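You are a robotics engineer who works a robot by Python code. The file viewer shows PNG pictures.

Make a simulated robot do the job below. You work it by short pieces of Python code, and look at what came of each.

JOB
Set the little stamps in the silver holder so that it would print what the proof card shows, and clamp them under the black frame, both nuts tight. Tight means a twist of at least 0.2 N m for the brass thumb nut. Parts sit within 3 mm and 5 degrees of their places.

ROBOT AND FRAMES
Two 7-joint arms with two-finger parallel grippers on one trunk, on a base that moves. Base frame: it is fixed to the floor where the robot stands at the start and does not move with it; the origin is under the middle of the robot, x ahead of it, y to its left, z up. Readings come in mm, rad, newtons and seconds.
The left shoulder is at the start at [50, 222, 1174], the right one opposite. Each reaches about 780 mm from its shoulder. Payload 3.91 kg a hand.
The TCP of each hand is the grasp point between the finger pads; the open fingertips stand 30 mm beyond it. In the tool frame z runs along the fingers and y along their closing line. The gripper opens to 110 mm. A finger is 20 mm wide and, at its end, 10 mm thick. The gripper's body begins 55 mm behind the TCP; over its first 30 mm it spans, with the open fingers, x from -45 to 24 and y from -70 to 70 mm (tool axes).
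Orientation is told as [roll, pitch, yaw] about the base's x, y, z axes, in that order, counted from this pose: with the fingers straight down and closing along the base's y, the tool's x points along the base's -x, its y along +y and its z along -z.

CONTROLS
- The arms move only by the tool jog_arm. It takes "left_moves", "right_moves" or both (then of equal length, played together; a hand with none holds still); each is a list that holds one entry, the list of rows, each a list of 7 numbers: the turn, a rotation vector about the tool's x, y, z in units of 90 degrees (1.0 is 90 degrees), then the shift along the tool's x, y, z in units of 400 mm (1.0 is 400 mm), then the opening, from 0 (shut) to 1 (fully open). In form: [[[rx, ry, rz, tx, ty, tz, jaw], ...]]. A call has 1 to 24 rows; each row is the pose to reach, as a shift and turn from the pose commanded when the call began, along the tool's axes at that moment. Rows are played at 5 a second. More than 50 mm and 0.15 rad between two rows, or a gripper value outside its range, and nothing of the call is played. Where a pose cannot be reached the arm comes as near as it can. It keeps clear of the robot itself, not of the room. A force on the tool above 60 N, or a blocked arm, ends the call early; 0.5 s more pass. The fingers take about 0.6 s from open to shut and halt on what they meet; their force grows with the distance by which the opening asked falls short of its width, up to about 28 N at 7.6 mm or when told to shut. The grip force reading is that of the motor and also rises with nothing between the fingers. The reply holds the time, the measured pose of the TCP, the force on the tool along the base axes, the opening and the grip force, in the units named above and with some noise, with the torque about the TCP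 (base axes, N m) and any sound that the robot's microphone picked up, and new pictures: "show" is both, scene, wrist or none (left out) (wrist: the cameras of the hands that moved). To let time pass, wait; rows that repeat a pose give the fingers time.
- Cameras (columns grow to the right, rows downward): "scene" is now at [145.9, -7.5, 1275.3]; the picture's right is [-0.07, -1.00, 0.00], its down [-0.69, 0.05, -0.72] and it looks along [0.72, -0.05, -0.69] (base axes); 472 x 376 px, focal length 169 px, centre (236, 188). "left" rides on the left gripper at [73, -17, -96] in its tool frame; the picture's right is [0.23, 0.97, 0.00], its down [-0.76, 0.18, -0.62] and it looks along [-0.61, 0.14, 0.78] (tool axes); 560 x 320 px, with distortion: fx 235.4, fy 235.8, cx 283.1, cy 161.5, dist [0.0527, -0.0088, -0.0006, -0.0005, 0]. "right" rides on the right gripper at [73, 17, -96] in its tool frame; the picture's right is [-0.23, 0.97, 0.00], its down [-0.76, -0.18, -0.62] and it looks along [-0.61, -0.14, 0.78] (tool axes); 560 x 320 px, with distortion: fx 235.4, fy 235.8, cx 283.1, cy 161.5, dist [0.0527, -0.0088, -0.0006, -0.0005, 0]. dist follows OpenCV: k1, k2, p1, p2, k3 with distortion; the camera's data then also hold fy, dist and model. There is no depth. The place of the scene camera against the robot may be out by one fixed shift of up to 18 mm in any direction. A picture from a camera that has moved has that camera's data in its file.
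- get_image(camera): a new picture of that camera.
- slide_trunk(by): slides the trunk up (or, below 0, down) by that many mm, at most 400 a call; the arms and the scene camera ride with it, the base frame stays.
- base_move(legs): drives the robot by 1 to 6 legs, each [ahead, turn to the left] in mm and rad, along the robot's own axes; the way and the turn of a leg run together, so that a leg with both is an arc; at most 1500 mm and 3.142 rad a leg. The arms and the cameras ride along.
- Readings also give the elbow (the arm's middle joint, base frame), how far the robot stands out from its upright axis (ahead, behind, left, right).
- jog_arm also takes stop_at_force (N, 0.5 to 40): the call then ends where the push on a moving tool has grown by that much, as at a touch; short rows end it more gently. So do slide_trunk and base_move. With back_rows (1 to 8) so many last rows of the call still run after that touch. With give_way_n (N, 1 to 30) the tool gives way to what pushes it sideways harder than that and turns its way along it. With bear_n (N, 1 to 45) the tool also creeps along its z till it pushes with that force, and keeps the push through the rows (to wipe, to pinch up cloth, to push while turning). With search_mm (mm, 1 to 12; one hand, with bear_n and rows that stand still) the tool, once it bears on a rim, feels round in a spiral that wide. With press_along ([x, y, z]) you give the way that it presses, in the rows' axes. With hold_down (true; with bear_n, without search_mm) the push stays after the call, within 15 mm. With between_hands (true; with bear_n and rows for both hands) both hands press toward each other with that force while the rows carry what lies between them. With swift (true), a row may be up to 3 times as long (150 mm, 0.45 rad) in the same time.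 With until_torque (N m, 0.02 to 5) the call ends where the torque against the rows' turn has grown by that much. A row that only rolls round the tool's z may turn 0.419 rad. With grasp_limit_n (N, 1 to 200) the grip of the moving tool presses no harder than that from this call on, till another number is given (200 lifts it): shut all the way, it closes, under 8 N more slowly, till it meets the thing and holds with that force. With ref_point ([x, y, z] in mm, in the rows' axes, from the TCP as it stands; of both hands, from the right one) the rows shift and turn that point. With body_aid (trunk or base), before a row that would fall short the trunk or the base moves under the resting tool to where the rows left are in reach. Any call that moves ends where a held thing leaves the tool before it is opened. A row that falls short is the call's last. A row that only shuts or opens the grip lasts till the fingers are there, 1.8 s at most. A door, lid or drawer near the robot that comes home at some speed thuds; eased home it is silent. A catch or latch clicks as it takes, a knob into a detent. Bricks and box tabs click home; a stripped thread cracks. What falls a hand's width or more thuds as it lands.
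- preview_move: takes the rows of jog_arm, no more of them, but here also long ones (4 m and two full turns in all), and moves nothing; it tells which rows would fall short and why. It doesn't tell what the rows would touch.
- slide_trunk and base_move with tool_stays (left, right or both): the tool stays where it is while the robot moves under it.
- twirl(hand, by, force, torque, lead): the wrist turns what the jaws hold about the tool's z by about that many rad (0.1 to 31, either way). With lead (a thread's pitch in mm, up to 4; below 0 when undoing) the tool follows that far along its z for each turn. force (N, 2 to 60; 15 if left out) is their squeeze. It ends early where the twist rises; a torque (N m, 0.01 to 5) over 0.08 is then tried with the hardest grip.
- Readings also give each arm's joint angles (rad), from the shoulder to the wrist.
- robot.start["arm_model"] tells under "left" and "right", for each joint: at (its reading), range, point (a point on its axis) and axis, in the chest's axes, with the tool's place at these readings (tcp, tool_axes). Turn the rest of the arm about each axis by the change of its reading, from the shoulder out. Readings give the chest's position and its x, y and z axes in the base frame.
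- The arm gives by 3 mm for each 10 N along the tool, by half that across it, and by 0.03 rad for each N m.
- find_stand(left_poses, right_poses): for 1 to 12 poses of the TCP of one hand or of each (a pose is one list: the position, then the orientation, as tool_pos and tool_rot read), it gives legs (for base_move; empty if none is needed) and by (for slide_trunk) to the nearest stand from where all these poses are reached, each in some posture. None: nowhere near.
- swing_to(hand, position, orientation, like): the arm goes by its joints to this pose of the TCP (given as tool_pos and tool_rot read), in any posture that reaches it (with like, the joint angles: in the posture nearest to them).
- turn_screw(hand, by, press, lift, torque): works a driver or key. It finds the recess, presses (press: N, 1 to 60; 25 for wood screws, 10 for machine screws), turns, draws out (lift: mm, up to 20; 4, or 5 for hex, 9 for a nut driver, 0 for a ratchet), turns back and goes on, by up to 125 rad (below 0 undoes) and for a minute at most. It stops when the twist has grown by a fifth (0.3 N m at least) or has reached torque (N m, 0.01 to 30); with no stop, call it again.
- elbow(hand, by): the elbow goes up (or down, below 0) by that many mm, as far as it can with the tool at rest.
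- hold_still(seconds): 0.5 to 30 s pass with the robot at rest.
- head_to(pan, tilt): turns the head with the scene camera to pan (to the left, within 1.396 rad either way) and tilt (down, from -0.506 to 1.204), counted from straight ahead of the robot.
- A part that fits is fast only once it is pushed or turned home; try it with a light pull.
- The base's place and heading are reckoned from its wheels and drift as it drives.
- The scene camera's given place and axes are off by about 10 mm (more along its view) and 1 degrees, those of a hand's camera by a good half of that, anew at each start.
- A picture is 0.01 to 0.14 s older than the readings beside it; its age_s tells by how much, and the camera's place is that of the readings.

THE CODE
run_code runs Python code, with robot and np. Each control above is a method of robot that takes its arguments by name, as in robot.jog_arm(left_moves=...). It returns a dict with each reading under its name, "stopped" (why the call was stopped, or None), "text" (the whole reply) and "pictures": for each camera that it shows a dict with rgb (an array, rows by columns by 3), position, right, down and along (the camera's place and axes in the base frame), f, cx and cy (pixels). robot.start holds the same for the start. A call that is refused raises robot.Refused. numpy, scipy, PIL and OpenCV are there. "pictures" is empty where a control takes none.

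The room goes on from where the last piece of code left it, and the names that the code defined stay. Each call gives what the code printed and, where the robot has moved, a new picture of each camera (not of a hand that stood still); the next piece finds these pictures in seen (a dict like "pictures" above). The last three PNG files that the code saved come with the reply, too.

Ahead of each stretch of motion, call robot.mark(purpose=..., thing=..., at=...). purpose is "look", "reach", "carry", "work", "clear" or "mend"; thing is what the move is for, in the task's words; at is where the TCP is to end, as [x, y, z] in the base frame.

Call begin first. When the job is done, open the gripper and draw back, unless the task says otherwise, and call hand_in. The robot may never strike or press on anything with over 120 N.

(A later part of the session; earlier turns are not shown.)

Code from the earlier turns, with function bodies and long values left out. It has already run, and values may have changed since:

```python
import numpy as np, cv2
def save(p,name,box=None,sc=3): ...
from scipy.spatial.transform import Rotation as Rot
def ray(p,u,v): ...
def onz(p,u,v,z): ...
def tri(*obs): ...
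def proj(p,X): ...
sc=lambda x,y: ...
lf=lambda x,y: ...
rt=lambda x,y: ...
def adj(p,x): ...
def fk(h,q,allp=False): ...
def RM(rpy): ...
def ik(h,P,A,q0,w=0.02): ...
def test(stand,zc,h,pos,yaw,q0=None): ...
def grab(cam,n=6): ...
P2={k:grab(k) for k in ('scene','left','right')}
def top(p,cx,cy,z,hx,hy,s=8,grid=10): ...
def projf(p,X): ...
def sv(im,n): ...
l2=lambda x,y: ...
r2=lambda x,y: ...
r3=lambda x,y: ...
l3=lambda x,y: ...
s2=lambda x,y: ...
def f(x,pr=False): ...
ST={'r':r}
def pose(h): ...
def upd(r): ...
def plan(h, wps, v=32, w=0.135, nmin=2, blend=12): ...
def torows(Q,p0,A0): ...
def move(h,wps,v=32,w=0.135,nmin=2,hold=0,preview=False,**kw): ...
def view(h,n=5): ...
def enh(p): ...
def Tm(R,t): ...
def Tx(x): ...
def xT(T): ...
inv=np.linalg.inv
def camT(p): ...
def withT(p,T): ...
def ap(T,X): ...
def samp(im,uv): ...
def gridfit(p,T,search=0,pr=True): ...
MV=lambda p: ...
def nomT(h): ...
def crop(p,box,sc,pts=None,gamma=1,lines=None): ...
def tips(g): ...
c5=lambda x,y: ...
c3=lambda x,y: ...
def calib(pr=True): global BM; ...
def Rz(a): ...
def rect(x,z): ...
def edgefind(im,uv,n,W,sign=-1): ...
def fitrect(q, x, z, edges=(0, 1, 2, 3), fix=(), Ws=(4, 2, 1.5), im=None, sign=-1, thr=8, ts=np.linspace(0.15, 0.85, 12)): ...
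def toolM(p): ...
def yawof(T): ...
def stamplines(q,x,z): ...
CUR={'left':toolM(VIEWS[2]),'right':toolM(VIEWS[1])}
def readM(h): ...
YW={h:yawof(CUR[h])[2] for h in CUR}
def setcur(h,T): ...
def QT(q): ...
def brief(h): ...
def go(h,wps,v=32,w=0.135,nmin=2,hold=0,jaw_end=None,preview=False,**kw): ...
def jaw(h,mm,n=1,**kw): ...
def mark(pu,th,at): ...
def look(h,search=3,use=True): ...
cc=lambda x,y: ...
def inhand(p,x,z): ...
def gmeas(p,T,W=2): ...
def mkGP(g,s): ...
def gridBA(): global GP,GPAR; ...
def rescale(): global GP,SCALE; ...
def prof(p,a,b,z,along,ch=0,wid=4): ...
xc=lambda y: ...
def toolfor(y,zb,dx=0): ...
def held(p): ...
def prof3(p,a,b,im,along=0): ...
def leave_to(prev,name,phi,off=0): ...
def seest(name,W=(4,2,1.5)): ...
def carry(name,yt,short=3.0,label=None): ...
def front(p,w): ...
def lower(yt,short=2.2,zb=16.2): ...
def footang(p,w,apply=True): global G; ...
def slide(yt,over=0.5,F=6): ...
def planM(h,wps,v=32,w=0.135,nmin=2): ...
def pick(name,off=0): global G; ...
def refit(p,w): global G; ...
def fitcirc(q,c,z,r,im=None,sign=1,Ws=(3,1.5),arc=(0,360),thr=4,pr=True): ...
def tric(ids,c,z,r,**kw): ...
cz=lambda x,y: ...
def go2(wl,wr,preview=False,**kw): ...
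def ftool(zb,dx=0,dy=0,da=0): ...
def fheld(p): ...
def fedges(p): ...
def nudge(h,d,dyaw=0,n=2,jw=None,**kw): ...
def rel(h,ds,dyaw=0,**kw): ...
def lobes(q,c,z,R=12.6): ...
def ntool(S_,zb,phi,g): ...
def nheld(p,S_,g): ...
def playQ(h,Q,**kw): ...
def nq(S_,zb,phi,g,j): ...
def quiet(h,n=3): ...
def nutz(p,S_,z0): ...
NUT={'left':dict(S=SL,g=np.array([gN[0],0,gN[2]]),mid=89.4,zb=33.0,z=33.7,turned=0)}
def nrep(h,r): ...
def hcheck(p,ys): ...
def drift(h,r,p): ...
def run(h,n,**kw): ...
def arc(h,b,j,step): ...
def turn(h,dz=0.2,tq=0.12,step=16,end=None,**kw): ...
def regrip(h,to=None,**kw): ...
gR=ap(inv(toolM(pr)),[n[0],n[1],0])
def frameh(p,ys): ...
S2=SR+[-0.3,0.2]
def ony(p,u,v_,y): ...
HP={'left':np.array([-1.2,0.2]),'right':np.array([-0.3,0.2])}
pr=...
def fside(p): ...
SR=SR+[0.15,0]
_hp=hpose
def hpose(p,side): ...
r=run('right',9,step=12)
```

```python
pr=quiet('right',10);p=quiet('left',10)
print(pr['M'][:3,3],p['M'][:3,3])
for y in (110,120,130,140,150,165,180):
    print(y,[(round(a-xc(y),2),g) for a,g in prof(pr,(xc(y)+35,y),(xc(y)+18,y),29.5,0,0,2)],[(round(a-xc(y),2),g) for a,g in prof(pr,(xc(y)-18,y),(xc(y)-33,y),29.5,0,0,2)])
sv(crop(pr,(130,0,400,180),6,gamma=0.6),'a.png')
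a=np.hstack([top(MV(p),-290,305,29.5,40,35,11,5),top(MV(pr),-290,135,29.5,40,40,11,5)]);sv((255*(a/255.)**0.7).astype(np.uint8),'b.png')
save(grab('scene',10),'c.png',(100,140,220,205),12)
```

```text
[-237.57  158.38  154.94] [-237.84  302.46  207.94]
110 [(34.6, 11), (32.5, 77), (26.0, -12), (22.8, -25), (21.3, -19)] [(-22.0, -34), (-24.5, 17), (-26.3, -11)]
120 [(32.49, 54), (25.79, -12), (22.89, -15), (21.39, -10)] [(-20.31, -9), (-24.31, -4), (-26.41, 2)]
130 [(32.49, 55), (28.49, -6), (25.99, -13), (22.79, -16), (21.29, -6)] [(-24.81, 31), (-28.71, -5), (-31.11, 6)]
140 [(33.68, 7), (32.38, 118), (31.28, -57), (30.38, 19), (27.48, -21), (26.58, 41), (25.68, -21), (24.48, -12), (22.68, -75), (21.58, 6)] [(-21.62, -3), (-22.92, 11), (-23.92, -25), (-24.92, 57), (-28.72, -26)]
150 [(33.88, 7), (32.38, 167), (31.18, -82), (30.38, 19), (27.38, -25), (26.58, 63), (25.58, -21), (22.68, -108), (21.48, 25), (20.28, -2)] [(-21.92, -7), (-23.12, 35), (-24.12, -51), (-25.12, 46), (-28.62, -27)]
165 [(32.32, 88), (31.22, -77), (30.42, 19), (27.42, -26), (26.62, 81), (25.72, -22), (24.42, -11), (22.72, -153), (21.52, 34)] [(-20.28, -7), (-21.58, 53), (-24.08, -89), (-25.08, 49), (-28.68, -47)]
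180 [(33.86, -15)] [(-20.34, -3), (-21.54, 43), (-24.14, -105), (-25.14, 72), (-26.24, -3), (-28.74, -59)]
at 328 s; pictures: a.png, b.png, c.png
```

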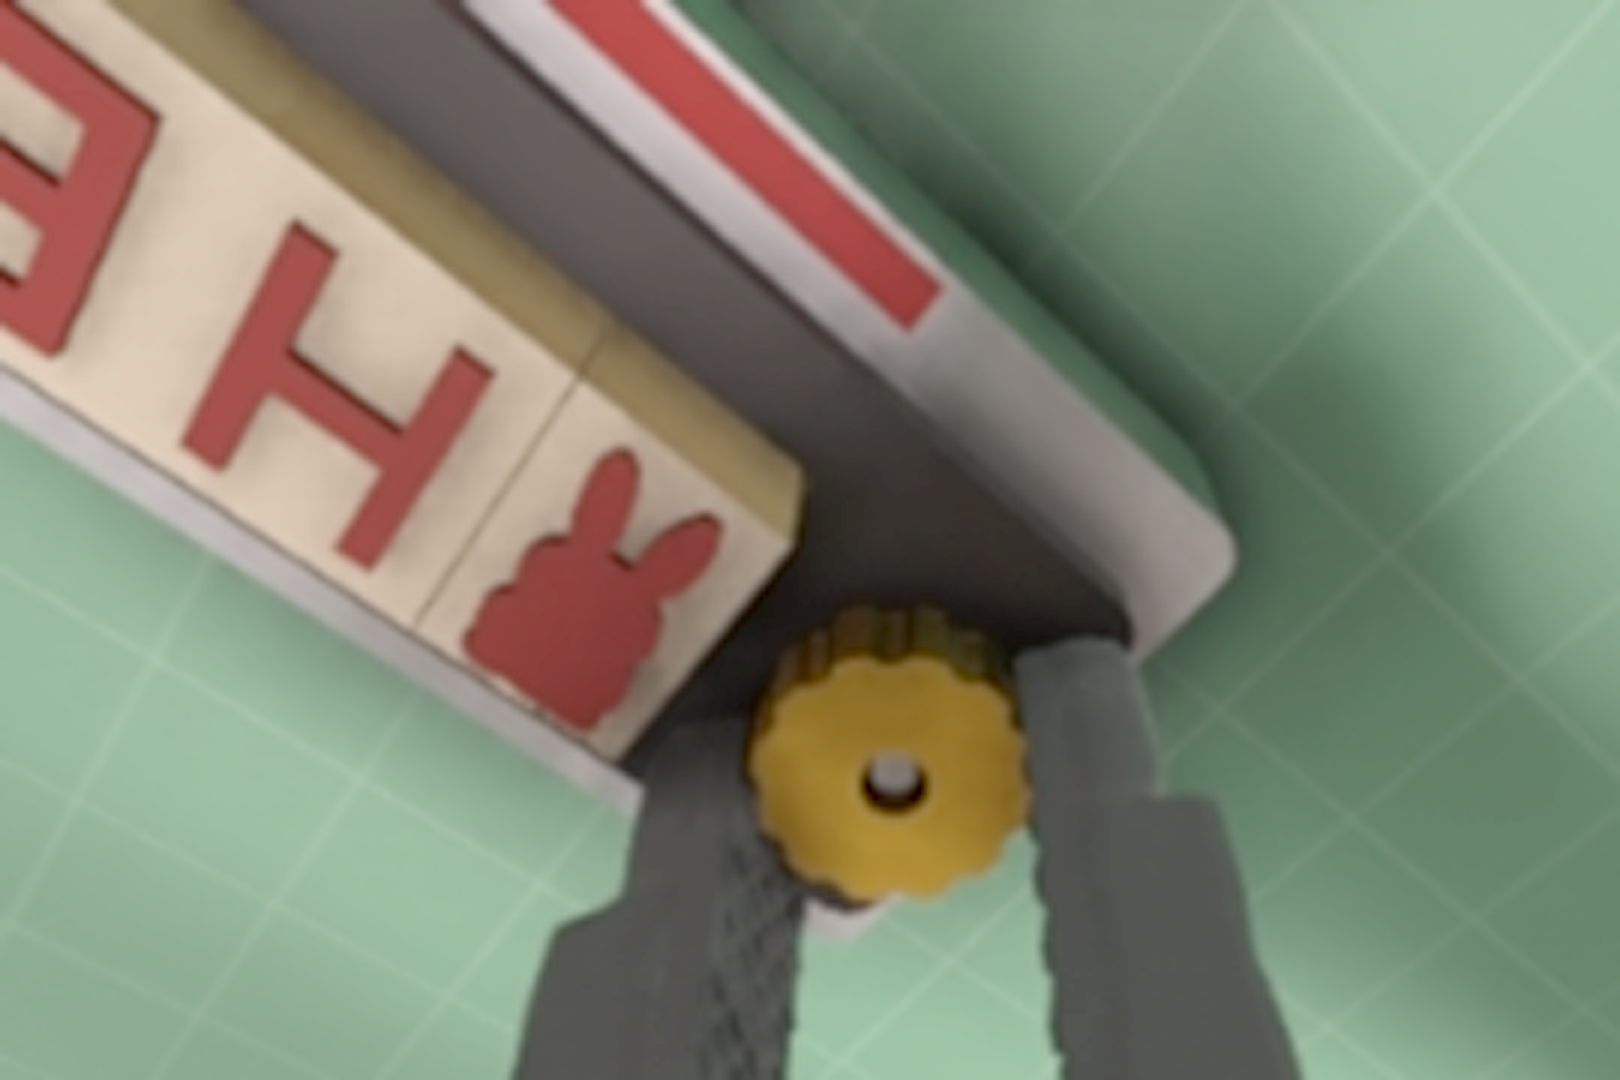

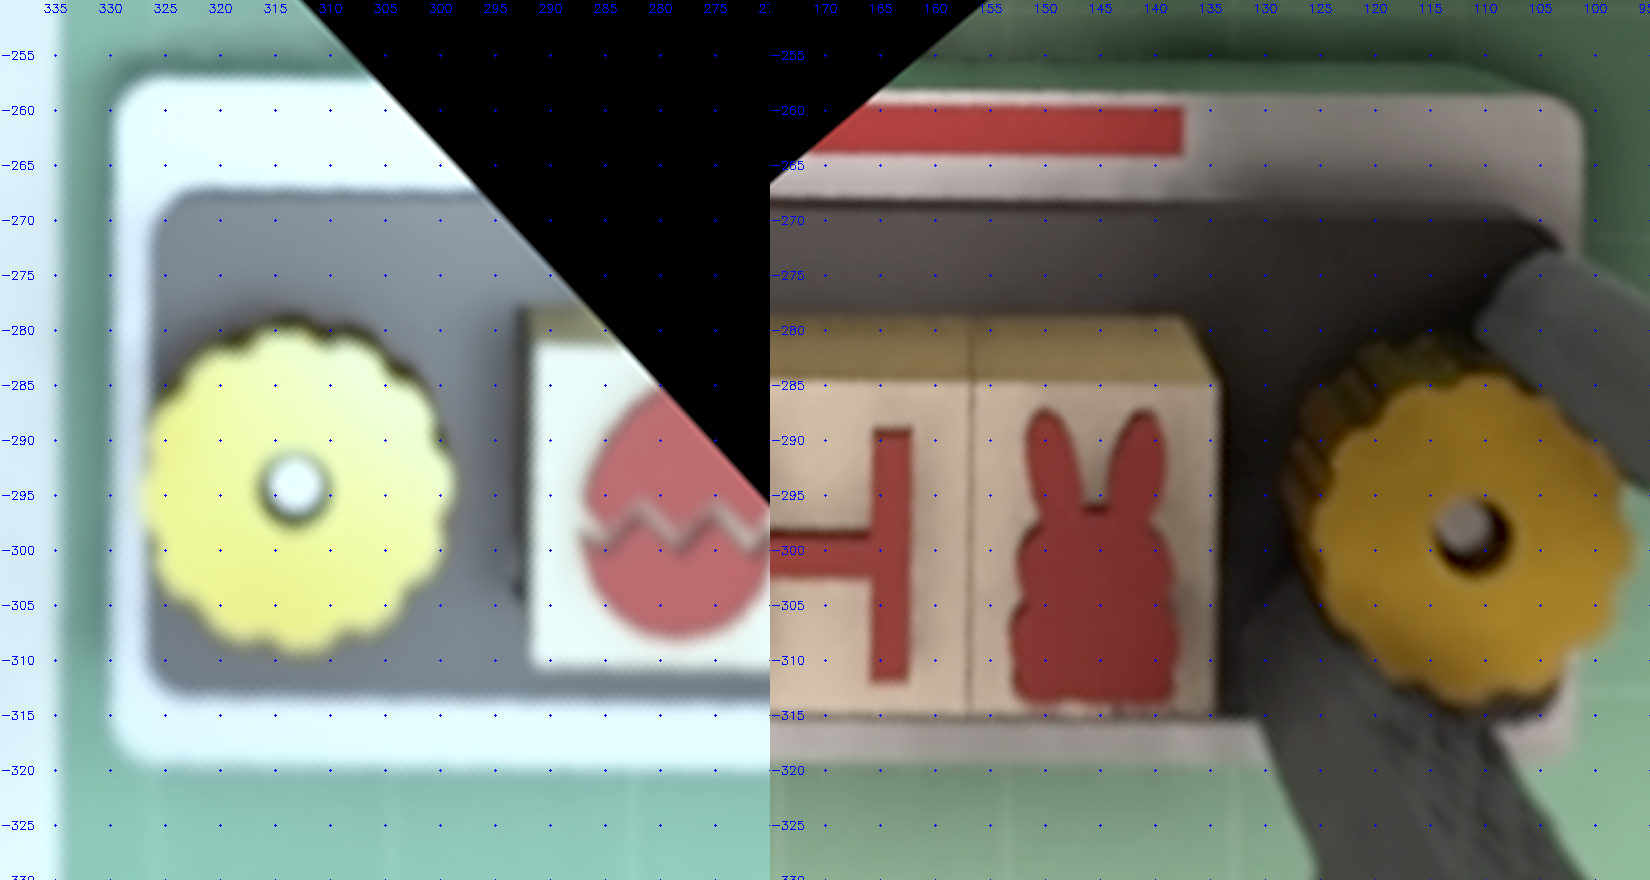

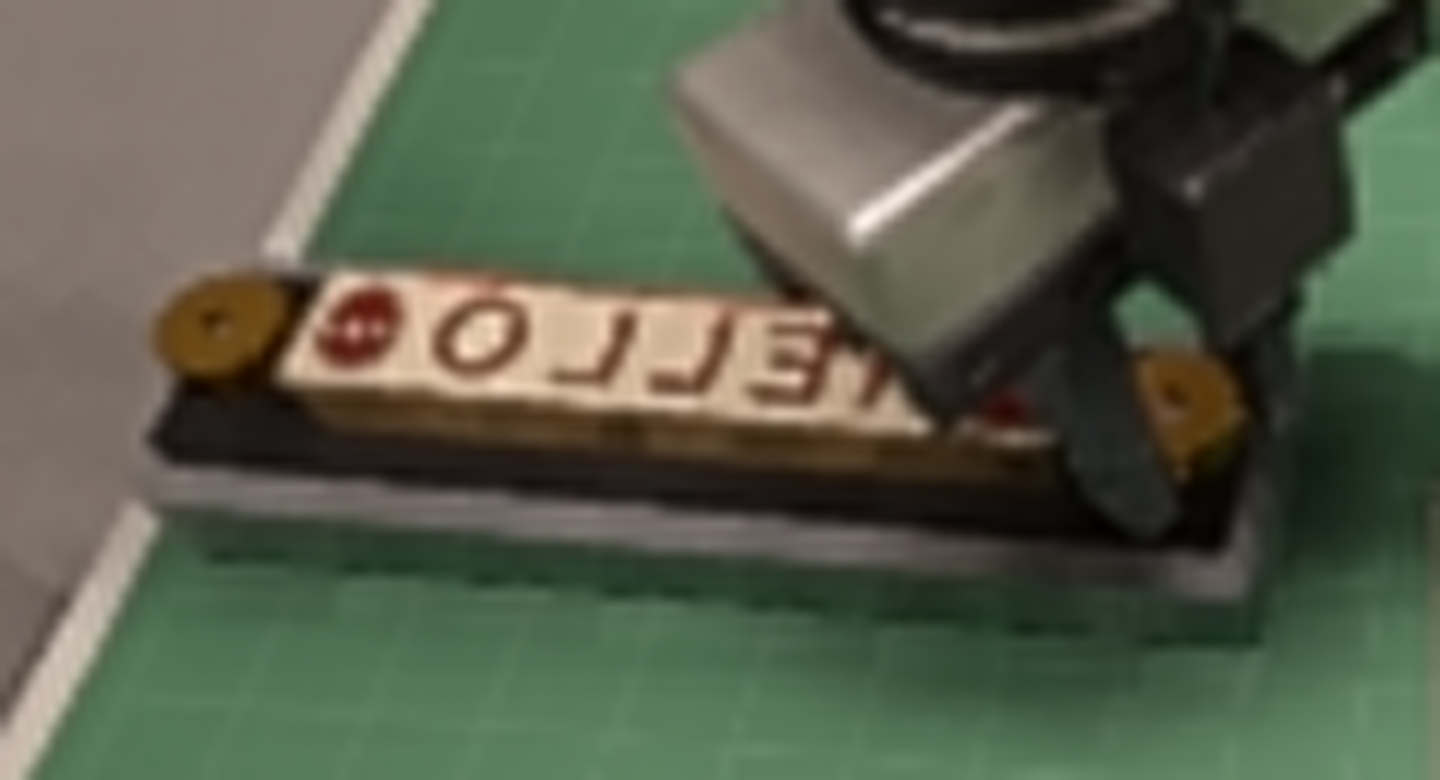

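```python
for i in range(4):
    r=regrip('right',grasp_limit_n=26)
    assert not r['stopped'] and 23<r['right_finger_gap']<27
    print('start T',r['right_torque'])
    r=turn('right',dz=0.2,tq=0.3,step=6);pr=nrep('right',r);drift('right',r,pr)
    d=hpose(pr,'right');print('   holder',d);NUT['right']['S']=SR+d
    if r['stopped'] or np.linalg.norm(r['right_contact_force'])>8 or r['right_torque'][2]>0.27: break
print(r['text']);save(pr,'a.png',(170,0,400,200),5)
```

```text
start T [0.01, 0.0, 0.05]
t 334.8 turned 1399 nut z 29.79 tool err [-0.19 -0.02  0.46] yaw -126.8 F [-0.6, 0.6, -0.5] T [-0.05, -0.02, 0.23] gap 23.6 None []
   holder [-1.   -0.43]
start T [-0.09, 0.03, -0.02]
t 341.8 turned 1473 nut z 29.17 tool err [-0.08 -0.11 -0.22] yaw -126.8 F [-1.3, 0.3, 0.3] T [-0.03, 0.06, 0.34] gap 23.8 None []
   holder [-0.85 -0.38]
t: 341.8
left_tool_pos: [609.3, 183.0, 958.0]
left_tool_rot: [0.004, 0.003, 2.02]
left_contact_force: [0.7, 0.7, -1.2]
left_torque: [-0.01, -0.02, -0.01]
left_finger_gap: 35.9
left_grip_force: 0.1
left_joint angles: [1.751, 1.33, -1.864, 2.075, -1.585, 1.445, -0.37]
left_elbow: [389.2, 365.0, 1184.7]
right_tool_pos: [585.7, -66.4, 923.6]
right_tool_rot: [0.002, -0.002, -2.289]
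right_contact_force: [-1.3, 0.3, 0.3]
right_torque: [-0.03, 0.06, 0.34]
right_finger_gap: 23.8
right_grip_force: 28.0
right_joint angles: [1.351, 0.026, -1.557, 1.663, -1.789, 1.6, 0.768]
right_elbow: [582.0, -354.8, 1110.9]
right joints allow a turn about the tool's z of: [2.443, -3.665]
trunk travel left (down, up): [-416.0, 66.0]
robot x, y, heading: [240.0, -142.1, -0.014]
stands out: [436.0, 293.0, 572.0, 293.0]
chest position: [242.1, -141.2, 1173.7]
chest axes: [[0.9999, -0.0115, 0.0001], [0.0115, 0.9999, 0.0], [-0.0001, 0.0, 1.0]]
head pan, tilt: [0.002, 1.028]
at 342 s; pictures: scene, a.png
```

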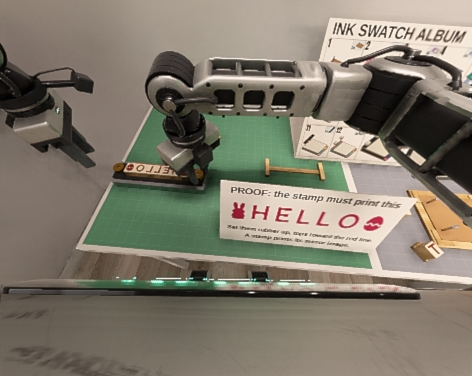

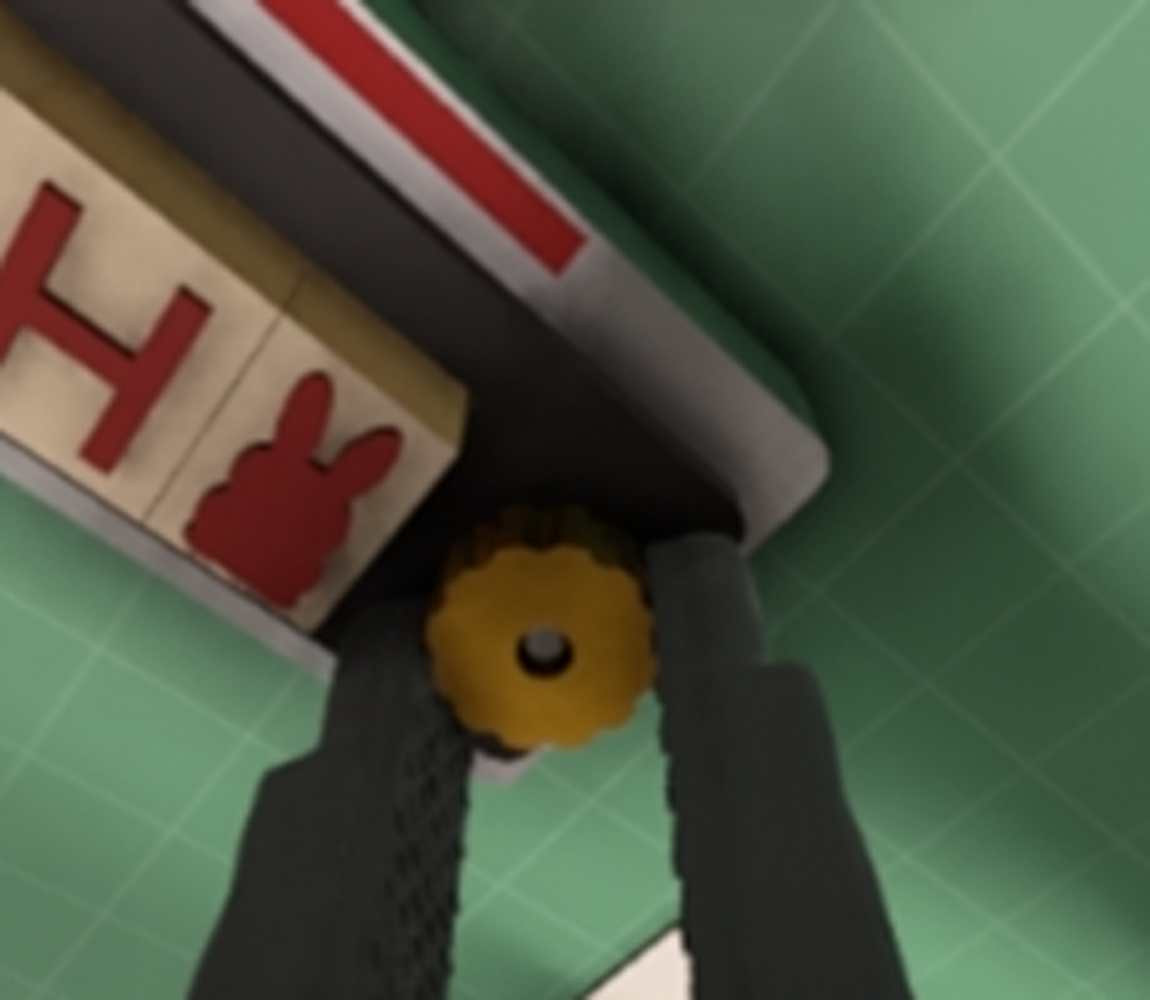

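```python
print('right lobes');n=fitcirc(MV(pr),NUT['right']['S'],43.4,3.0);lobes(MV(pr),n,43.4)
p=quiet('left',6);setcur('left',toolM(p));im=p['rgb'].astype(np.float32)
n=fitcirc(MV(p),NUT['left']['S'],43.1,12.9,sign=-1,im=im[...,0]-im[...,2]);print(NUT['left']['S']);k,phL=lobes(MV(p),n,43.1)
N=NUT['left'];N['S']=(n[:2]+N['S'])/2;N['zb']=29.0
c=CUR['right'][:3,3].copy()
mark('clear','second brass thumb nut',[-280,20,215]);jaw('right',36)
go('right',[([c[0],c[1],88],YW['right']+4,38,12),([-286,95,150],-110,50),([-280,20,215],-90,60)])
mark('reach','brass thumb nut',ntool(N['S'],29,125,N['g']))
go('left',[(ntool(N['S'],54,125,N['g'])+[0,6,0],125,36),(ntool(N['S'],46,125,N['g']),125,36,10)],v=20)
p=look('left');print(hpose(p,'left'))
r=go('left',[(ntool(N['S'],29,125,N['g']),125,34)],v=10,stop_at_force=5)
p=look('left');save(p,'a.png',(170,0,400,200),5);print(ap(inv(toolM(p)),np.r_[N['S'],29]))
```

```text
right lobes
circ [-292.15  116.25    3.13] 36 0.07
lobes 12 phase -4.1 amp 17.4
circ [-289.56  312.04   13.33] 35 0.4
[-289.88  312.83]
lobes 12 phase 4.2 amp 12.1
t 342.3 right readM [-293.47  112.19   64.44] [   0.12   -0.06 -127.46] F [-0.5, -0.4, 0.7] T [-0.02, 0.0, 0.03] gap 36.1 0.1 q [1.353, 0.026, -1.557, 1.662, -1.789, 1.6, 0.775] chest [242.2, -141.3, 1173.7] stop None {'left_mean force': [0.07, -0.22, -0.2], 'right_mean force': [-0.79, 0.64, -0.03], "right joints allow a turn about the tool's z of": [2.443, -3.665]}
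t 344.8 right readM [-277.78   20.11  216.34] [  0.23   0.11 -89.76] F [-0.1, 0.4, 0.1] T [-0.01, -0.02, 0.04] gap 59.0 0.1 q [1.686, 0.325, -1.388, 1.883, -1.4, 1.744, 0.07] chest [242.1, -139.7, 1175.2] stop None {"right joints allow a turn about the tool's z of": [2.967, -2.967]}
t 346.3 left readM [-292.45  316.23   80.23] [  0.17   0.06 124.76] F [-0.3, 0.2, -0.1] T [0.01, 0.01, -0.04] gap 35.9 0.0 q [1.686, 1.218, -1.869, 2.138, -1.635, 1.389, -0.108] chest [242.0, -139.7, 1175.2] stop None {"left joints allow a turn about the tool's z of": [2.793, -2.967]}
grid n 354 / 354 med 0.052 sd [0.23 0.32 0.24 0.08 0.06 0.04]
view 62 vis [-292.89  315.85   80.39] [  0.19  -0.06 124.78] | cam [-293.92  315.36   79.65] [  0.26   0.05 124.87] | cmd [-292.44  316.31   80.62] [  0.   0. 125.]
[-1.   -0.68]
t 347.7 left readM [-292.66  316.42   64.83] [ -0.23   0.35 125.22] F [0.8, -0.1, 0.2] T [-0.01, -0.03, -0.02] gap 33.1 0.0 q [1.648, 1.213, -1.885, 2.131, -1.681, 1.346, -0.094] chest [242.0, -139.7, 1175.2] stop None {"left joints allow a turn about the tool's z of": [2.793, -2.967]}
grid n 328 / 328 med 0.056 sd [0.23 0.26 0.22 0.07 0.06 0.04]
view 63 vis [-292.21  316.32   64.06] [ -0.23   0.3  125.26] | cam [-293.26  316.62   62.99] [ -0.16   0.31 125.29] | cmd [-292.44  316.31   63.62] [  0.   0. 125.]
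[ 4.42  0.35 35.08]
at 348 s; pictures: scene, right, left, a.png
```

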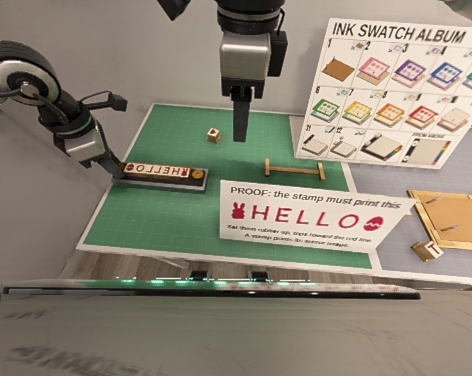

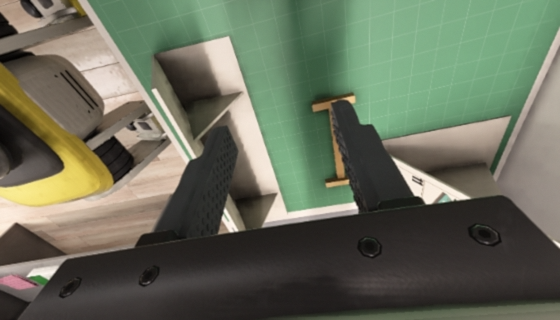

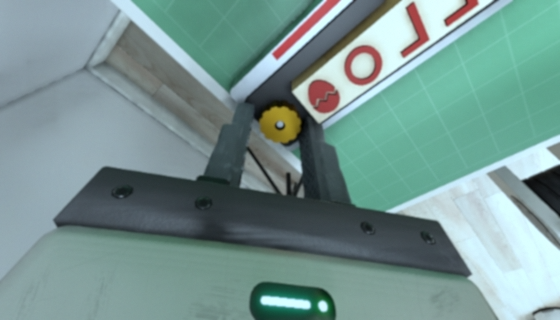

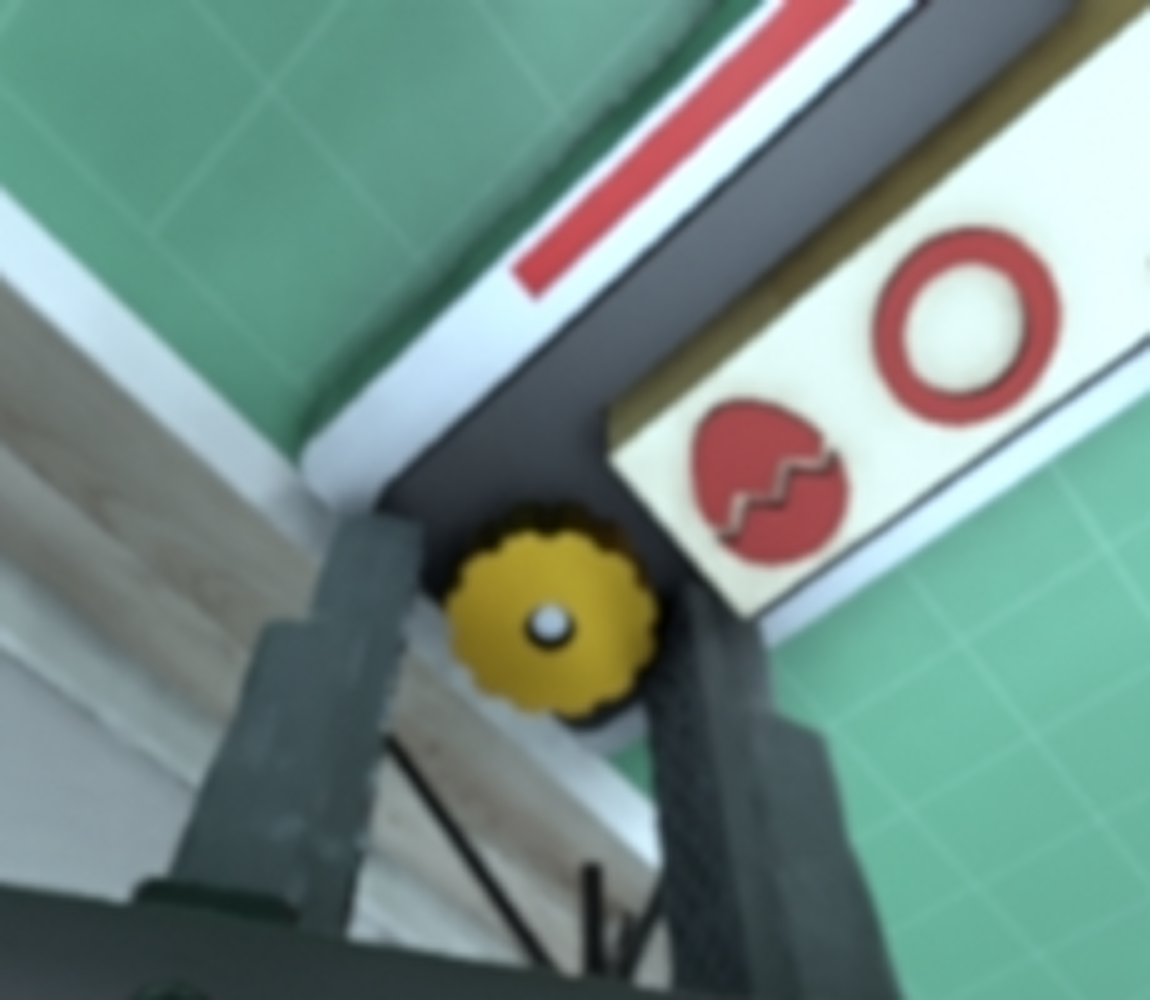

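```python
def lobL(p):
    im=p['rgb'].astype(np.float32);n=fitcirc(MV(p),N['S'],43.0,3.0,im=im[...,0]-im[...,2]);return lobes(MV(p),n,43.0)
lobL(p)
N['S']=N['S']+[-0.2,-0.3]
mark('work','brass thumb nut',ntool(N['S'],29,90,N['g']))
r=jaw('left',0,grasp_limit_n=26)
r=turn('left',dz=0.1,tq=0.3,step=5);p=nrep('left',r);lobL(p);print(hpose(p,'left'))
save(p,'a.png',(170,0,400,200),5)
```

```text
circ [-289.83  312.1     2.78] 36 0.09
lobes 12 phase 4.4 amp 17.5
t 348.3 left readM [-292.95  316.29   64.93] [ -0.17   0.35 125.22] F [-0.8, -1.0, 1.0] T [-0.07, -0.01, -0.04] gap 23.6 28.3 q [1.648, 1.213, -1.885, 2.129, -1.679, 1.346, -0.094] chest [241.9, -139.7, 1175.2] stop None {'left_mean force': [-0.39, -0.29, 0.55], 'right_mean force': [-0.28, 0.17, -0.22], "left joints allow a turn about the tool's z of": [2.793, -2.967]}
t 349.2 turned 1583 nut z 28.72 tool err [ 0.42 -0.18 -0.77] yaw 121.8 F [-2.0, 0.0, 0.1] T [0.02, -0.04, -0.13] gap 23.7 stopped in row 3 (left hand): the torque grew by the amount asked; the commanded pose is now the measured one []
circ [-289.7   312.12    2.79] 36 0.09
lobes 12 phase 4.9 amp 13.8
[-0.88 -0.38]
at 349 s; pictures: scene, left, a.png
```

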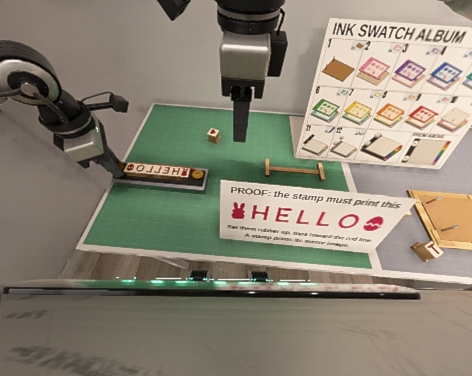

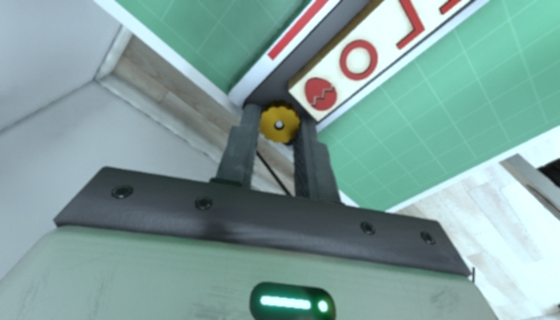

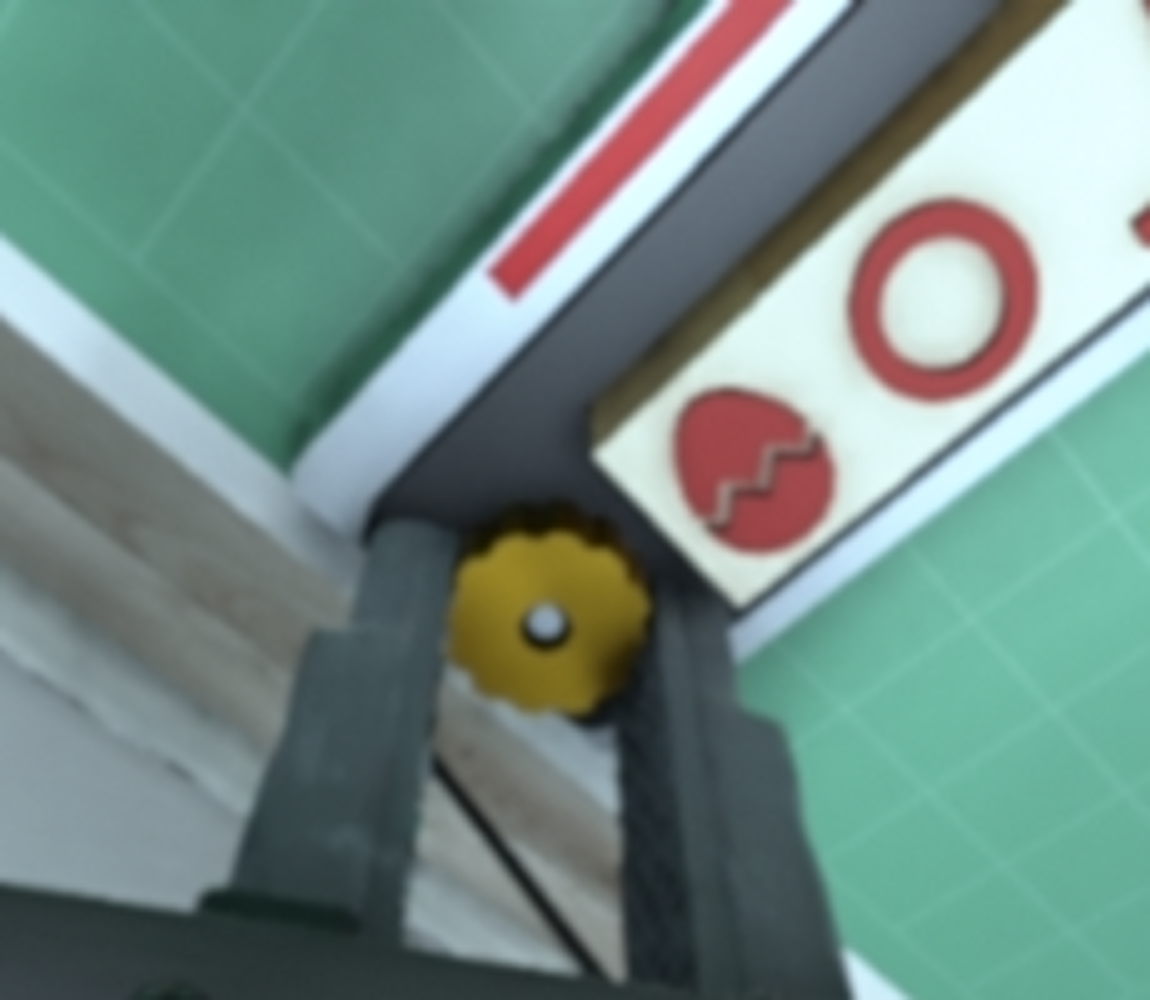

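```python
def twist(h,deg,n=3):
    g=NUT[h]['g'];rows=[]
    for k in list(range(1,n+1))+[n]:
        a=np.radians(deg*k/n);t=g-Rot.from_rotvec([0,0,a]).apply(g);rows.append([0,0,float(a/(np.pi/2))]+[float(v) for v in t/400]+[0])
    r=robot.jog_arm(**{h+'_moves':[rows]});ST['r']=r;setcur(h,CUR[h]@Tm(Rot.from_rotvec([0,0,a]).as_matrix(),t));brief(h);return r
for i in range(3):
    r=twist('left',1.5)
    if r['left_torque'][2]>0.28 or r['stopped']: break
p=quiet('left');print(yawof(toolM(p)));lobL(p);print(hcheck(p,(250,275,298)))
```

```text
t 350.2 left readM [-292.56  316.42   64.93] [  0.11   0.4  121.15] F [-0.1, -1.8, 0.0] T [-0.06, 0.06, 0.35] gap 23.6 28.7 q [1.635, 1.216, -1.871, 2.126, -1.677, 1.347, -0.171] chest [242.0, -140.0, 1175.2] stop None {"left joints allow a turn about the tool's z of": [2.793, -3.142]}
[  0.04   0.39 121.15]
circ [-289.75  312.14    2.81] 36 0.11
lobes 12 phase 4.7 amp 14.5
[(250, [-33.1]), (275, [31.4, -33.1]), (298, [31.4, -33.1])]
at 350 s; pictures: scene
```

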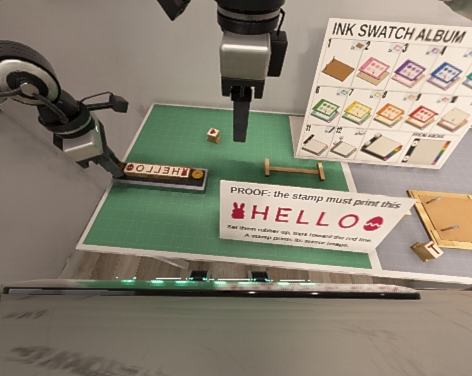

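```python
c=CUR['left'][:3,3].copy()
mark('clear','brass thumb nut',[-292,345,205]);jaw('left',36)
go('left',[([c[0],c[1],88],YW['left'],38,12),([-292,345,205],110,60)])
s=grab('scene',10);save(s,'a.png',(100,140,220,205),12)
a=crop(s,(105,150,215,198),10)[:,::-1];sv(np.ascontiguousarray(a),'b.png')
sv(np.vstack([crop(P2['scene'],(70,90,472,280),4),crop(s,(70,90,472,280),4)]),'c.png')
```

```text
t 350.8 left readM [-292.58  316.72   64.93] [  0.17   0.57 120.75] F [0.6, 0.2, -0.7] T [-0.02, 0.02, 0.02] gap 36.1 0.1 q [1.635, 1.216, -1.869, 2.126, -1.677, 1.349, -0.18] chest [242.0, -139.7, 1175.2] stop None {'left_mean force': [-0.01, -0.81, -0.25], 'right_mean force': [-0.15, 0.29, -0.11], "left joints allow a turn about the tool's z of": [2.793, -3.142]}
t 352.8 left readM [-291.75  345.87  205.03] [ -0.     0.4  110.15] F [-1.3, -0.6, 0.4] T [-0.02, -0.01, -0.01] gap 58.8 0.0 q [1.927, 1.29, -1.693, 2.079, -1.374, 1.709, -0.485] chest [241.6, -141.0, 1175.4] stop None {"left joints allow a turn about the tool's z of": [2.443, -3.491]}
at 353 s; pictures: scene, left, a.png, b.png, c.png
```

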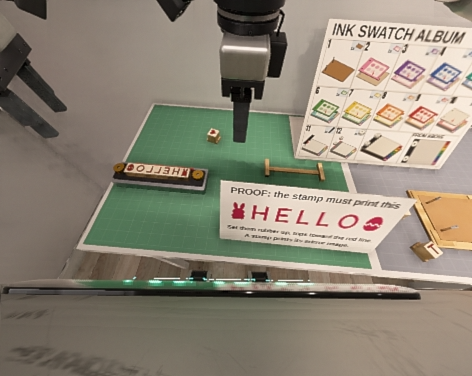

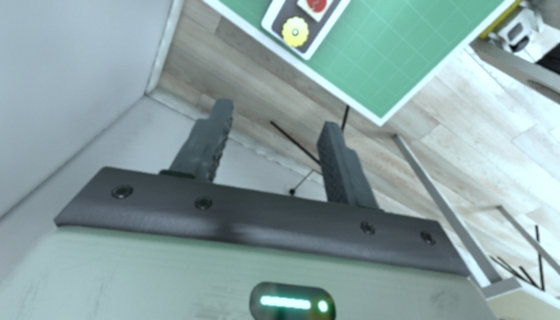

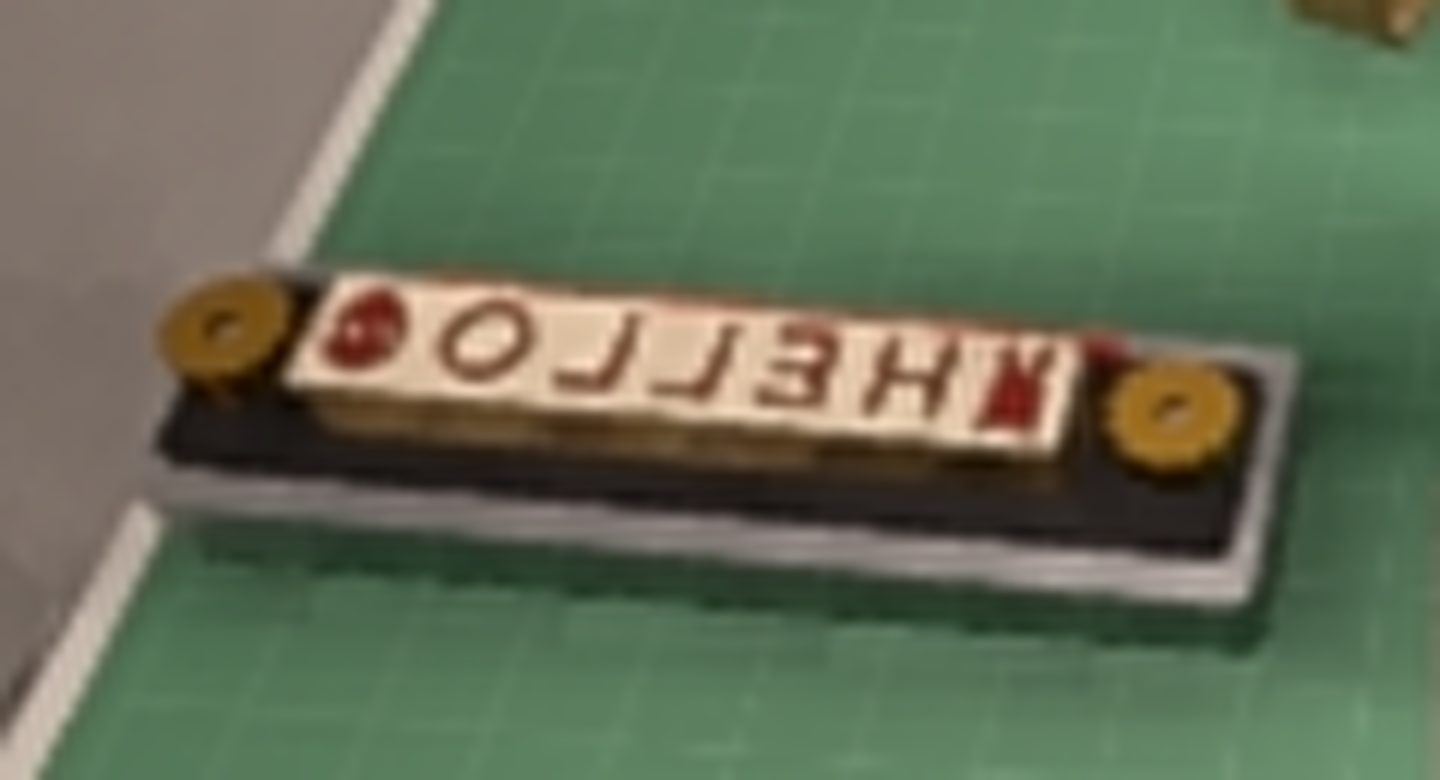

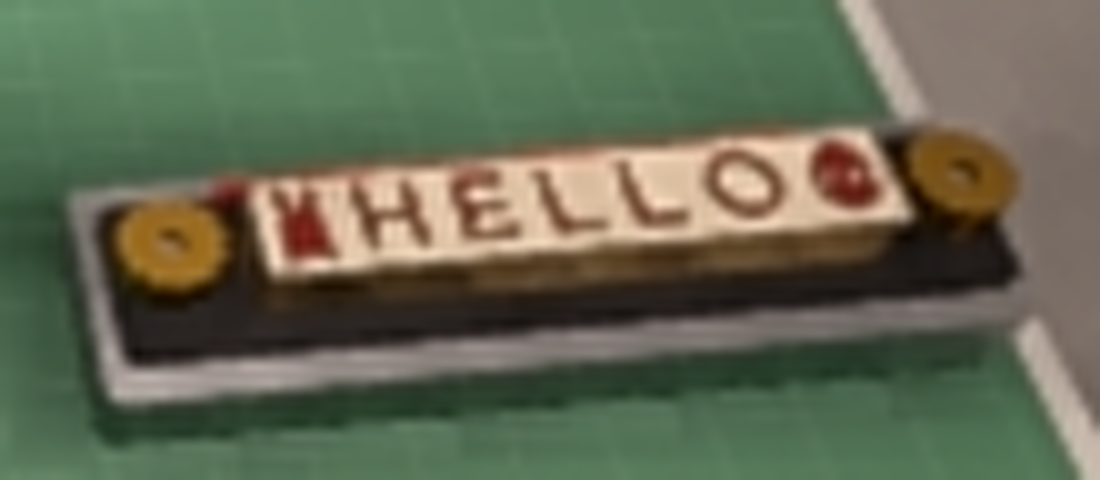

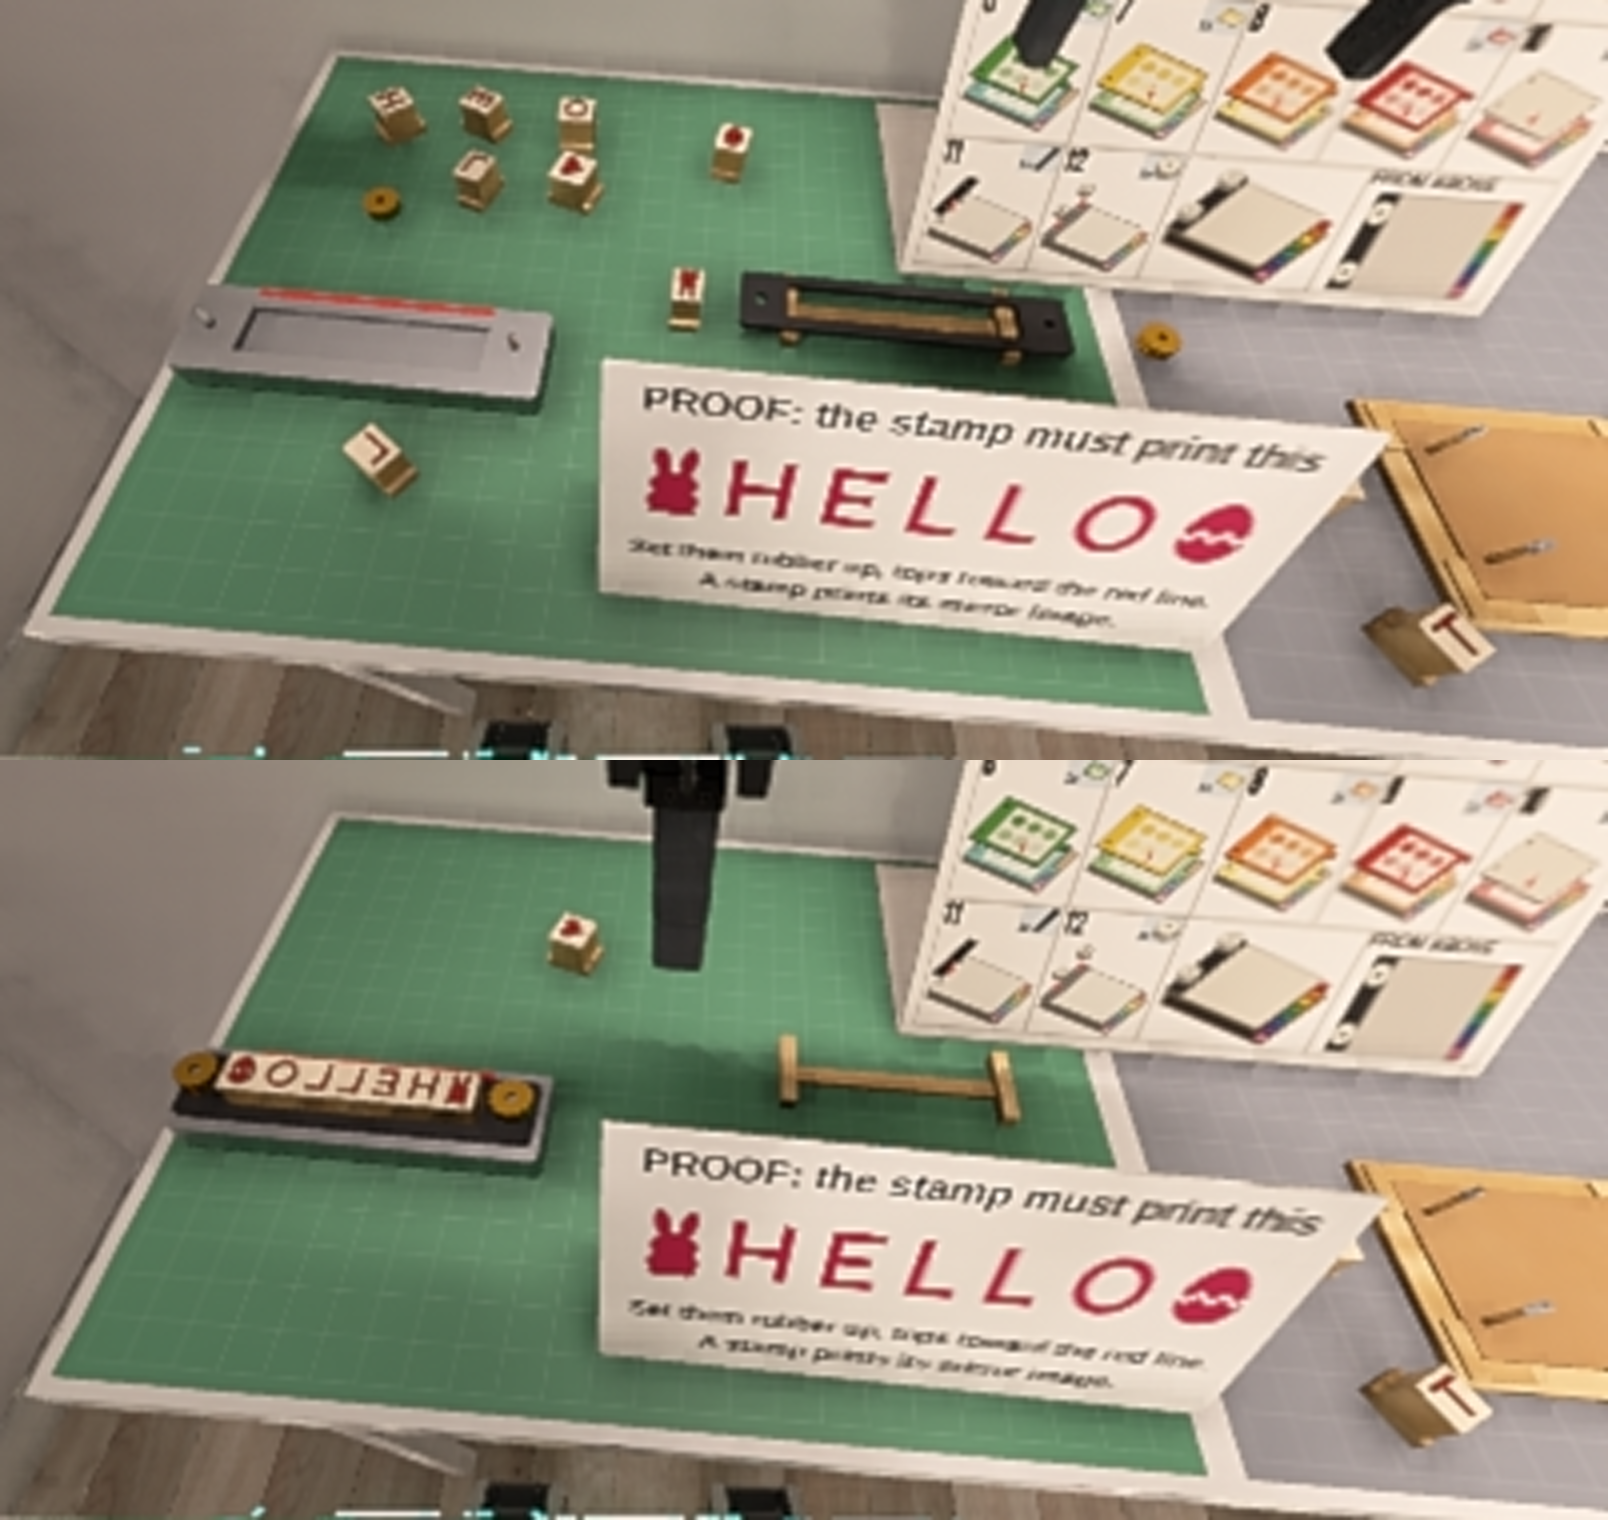

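Request:
hand_in()

```text
Handed in.
```

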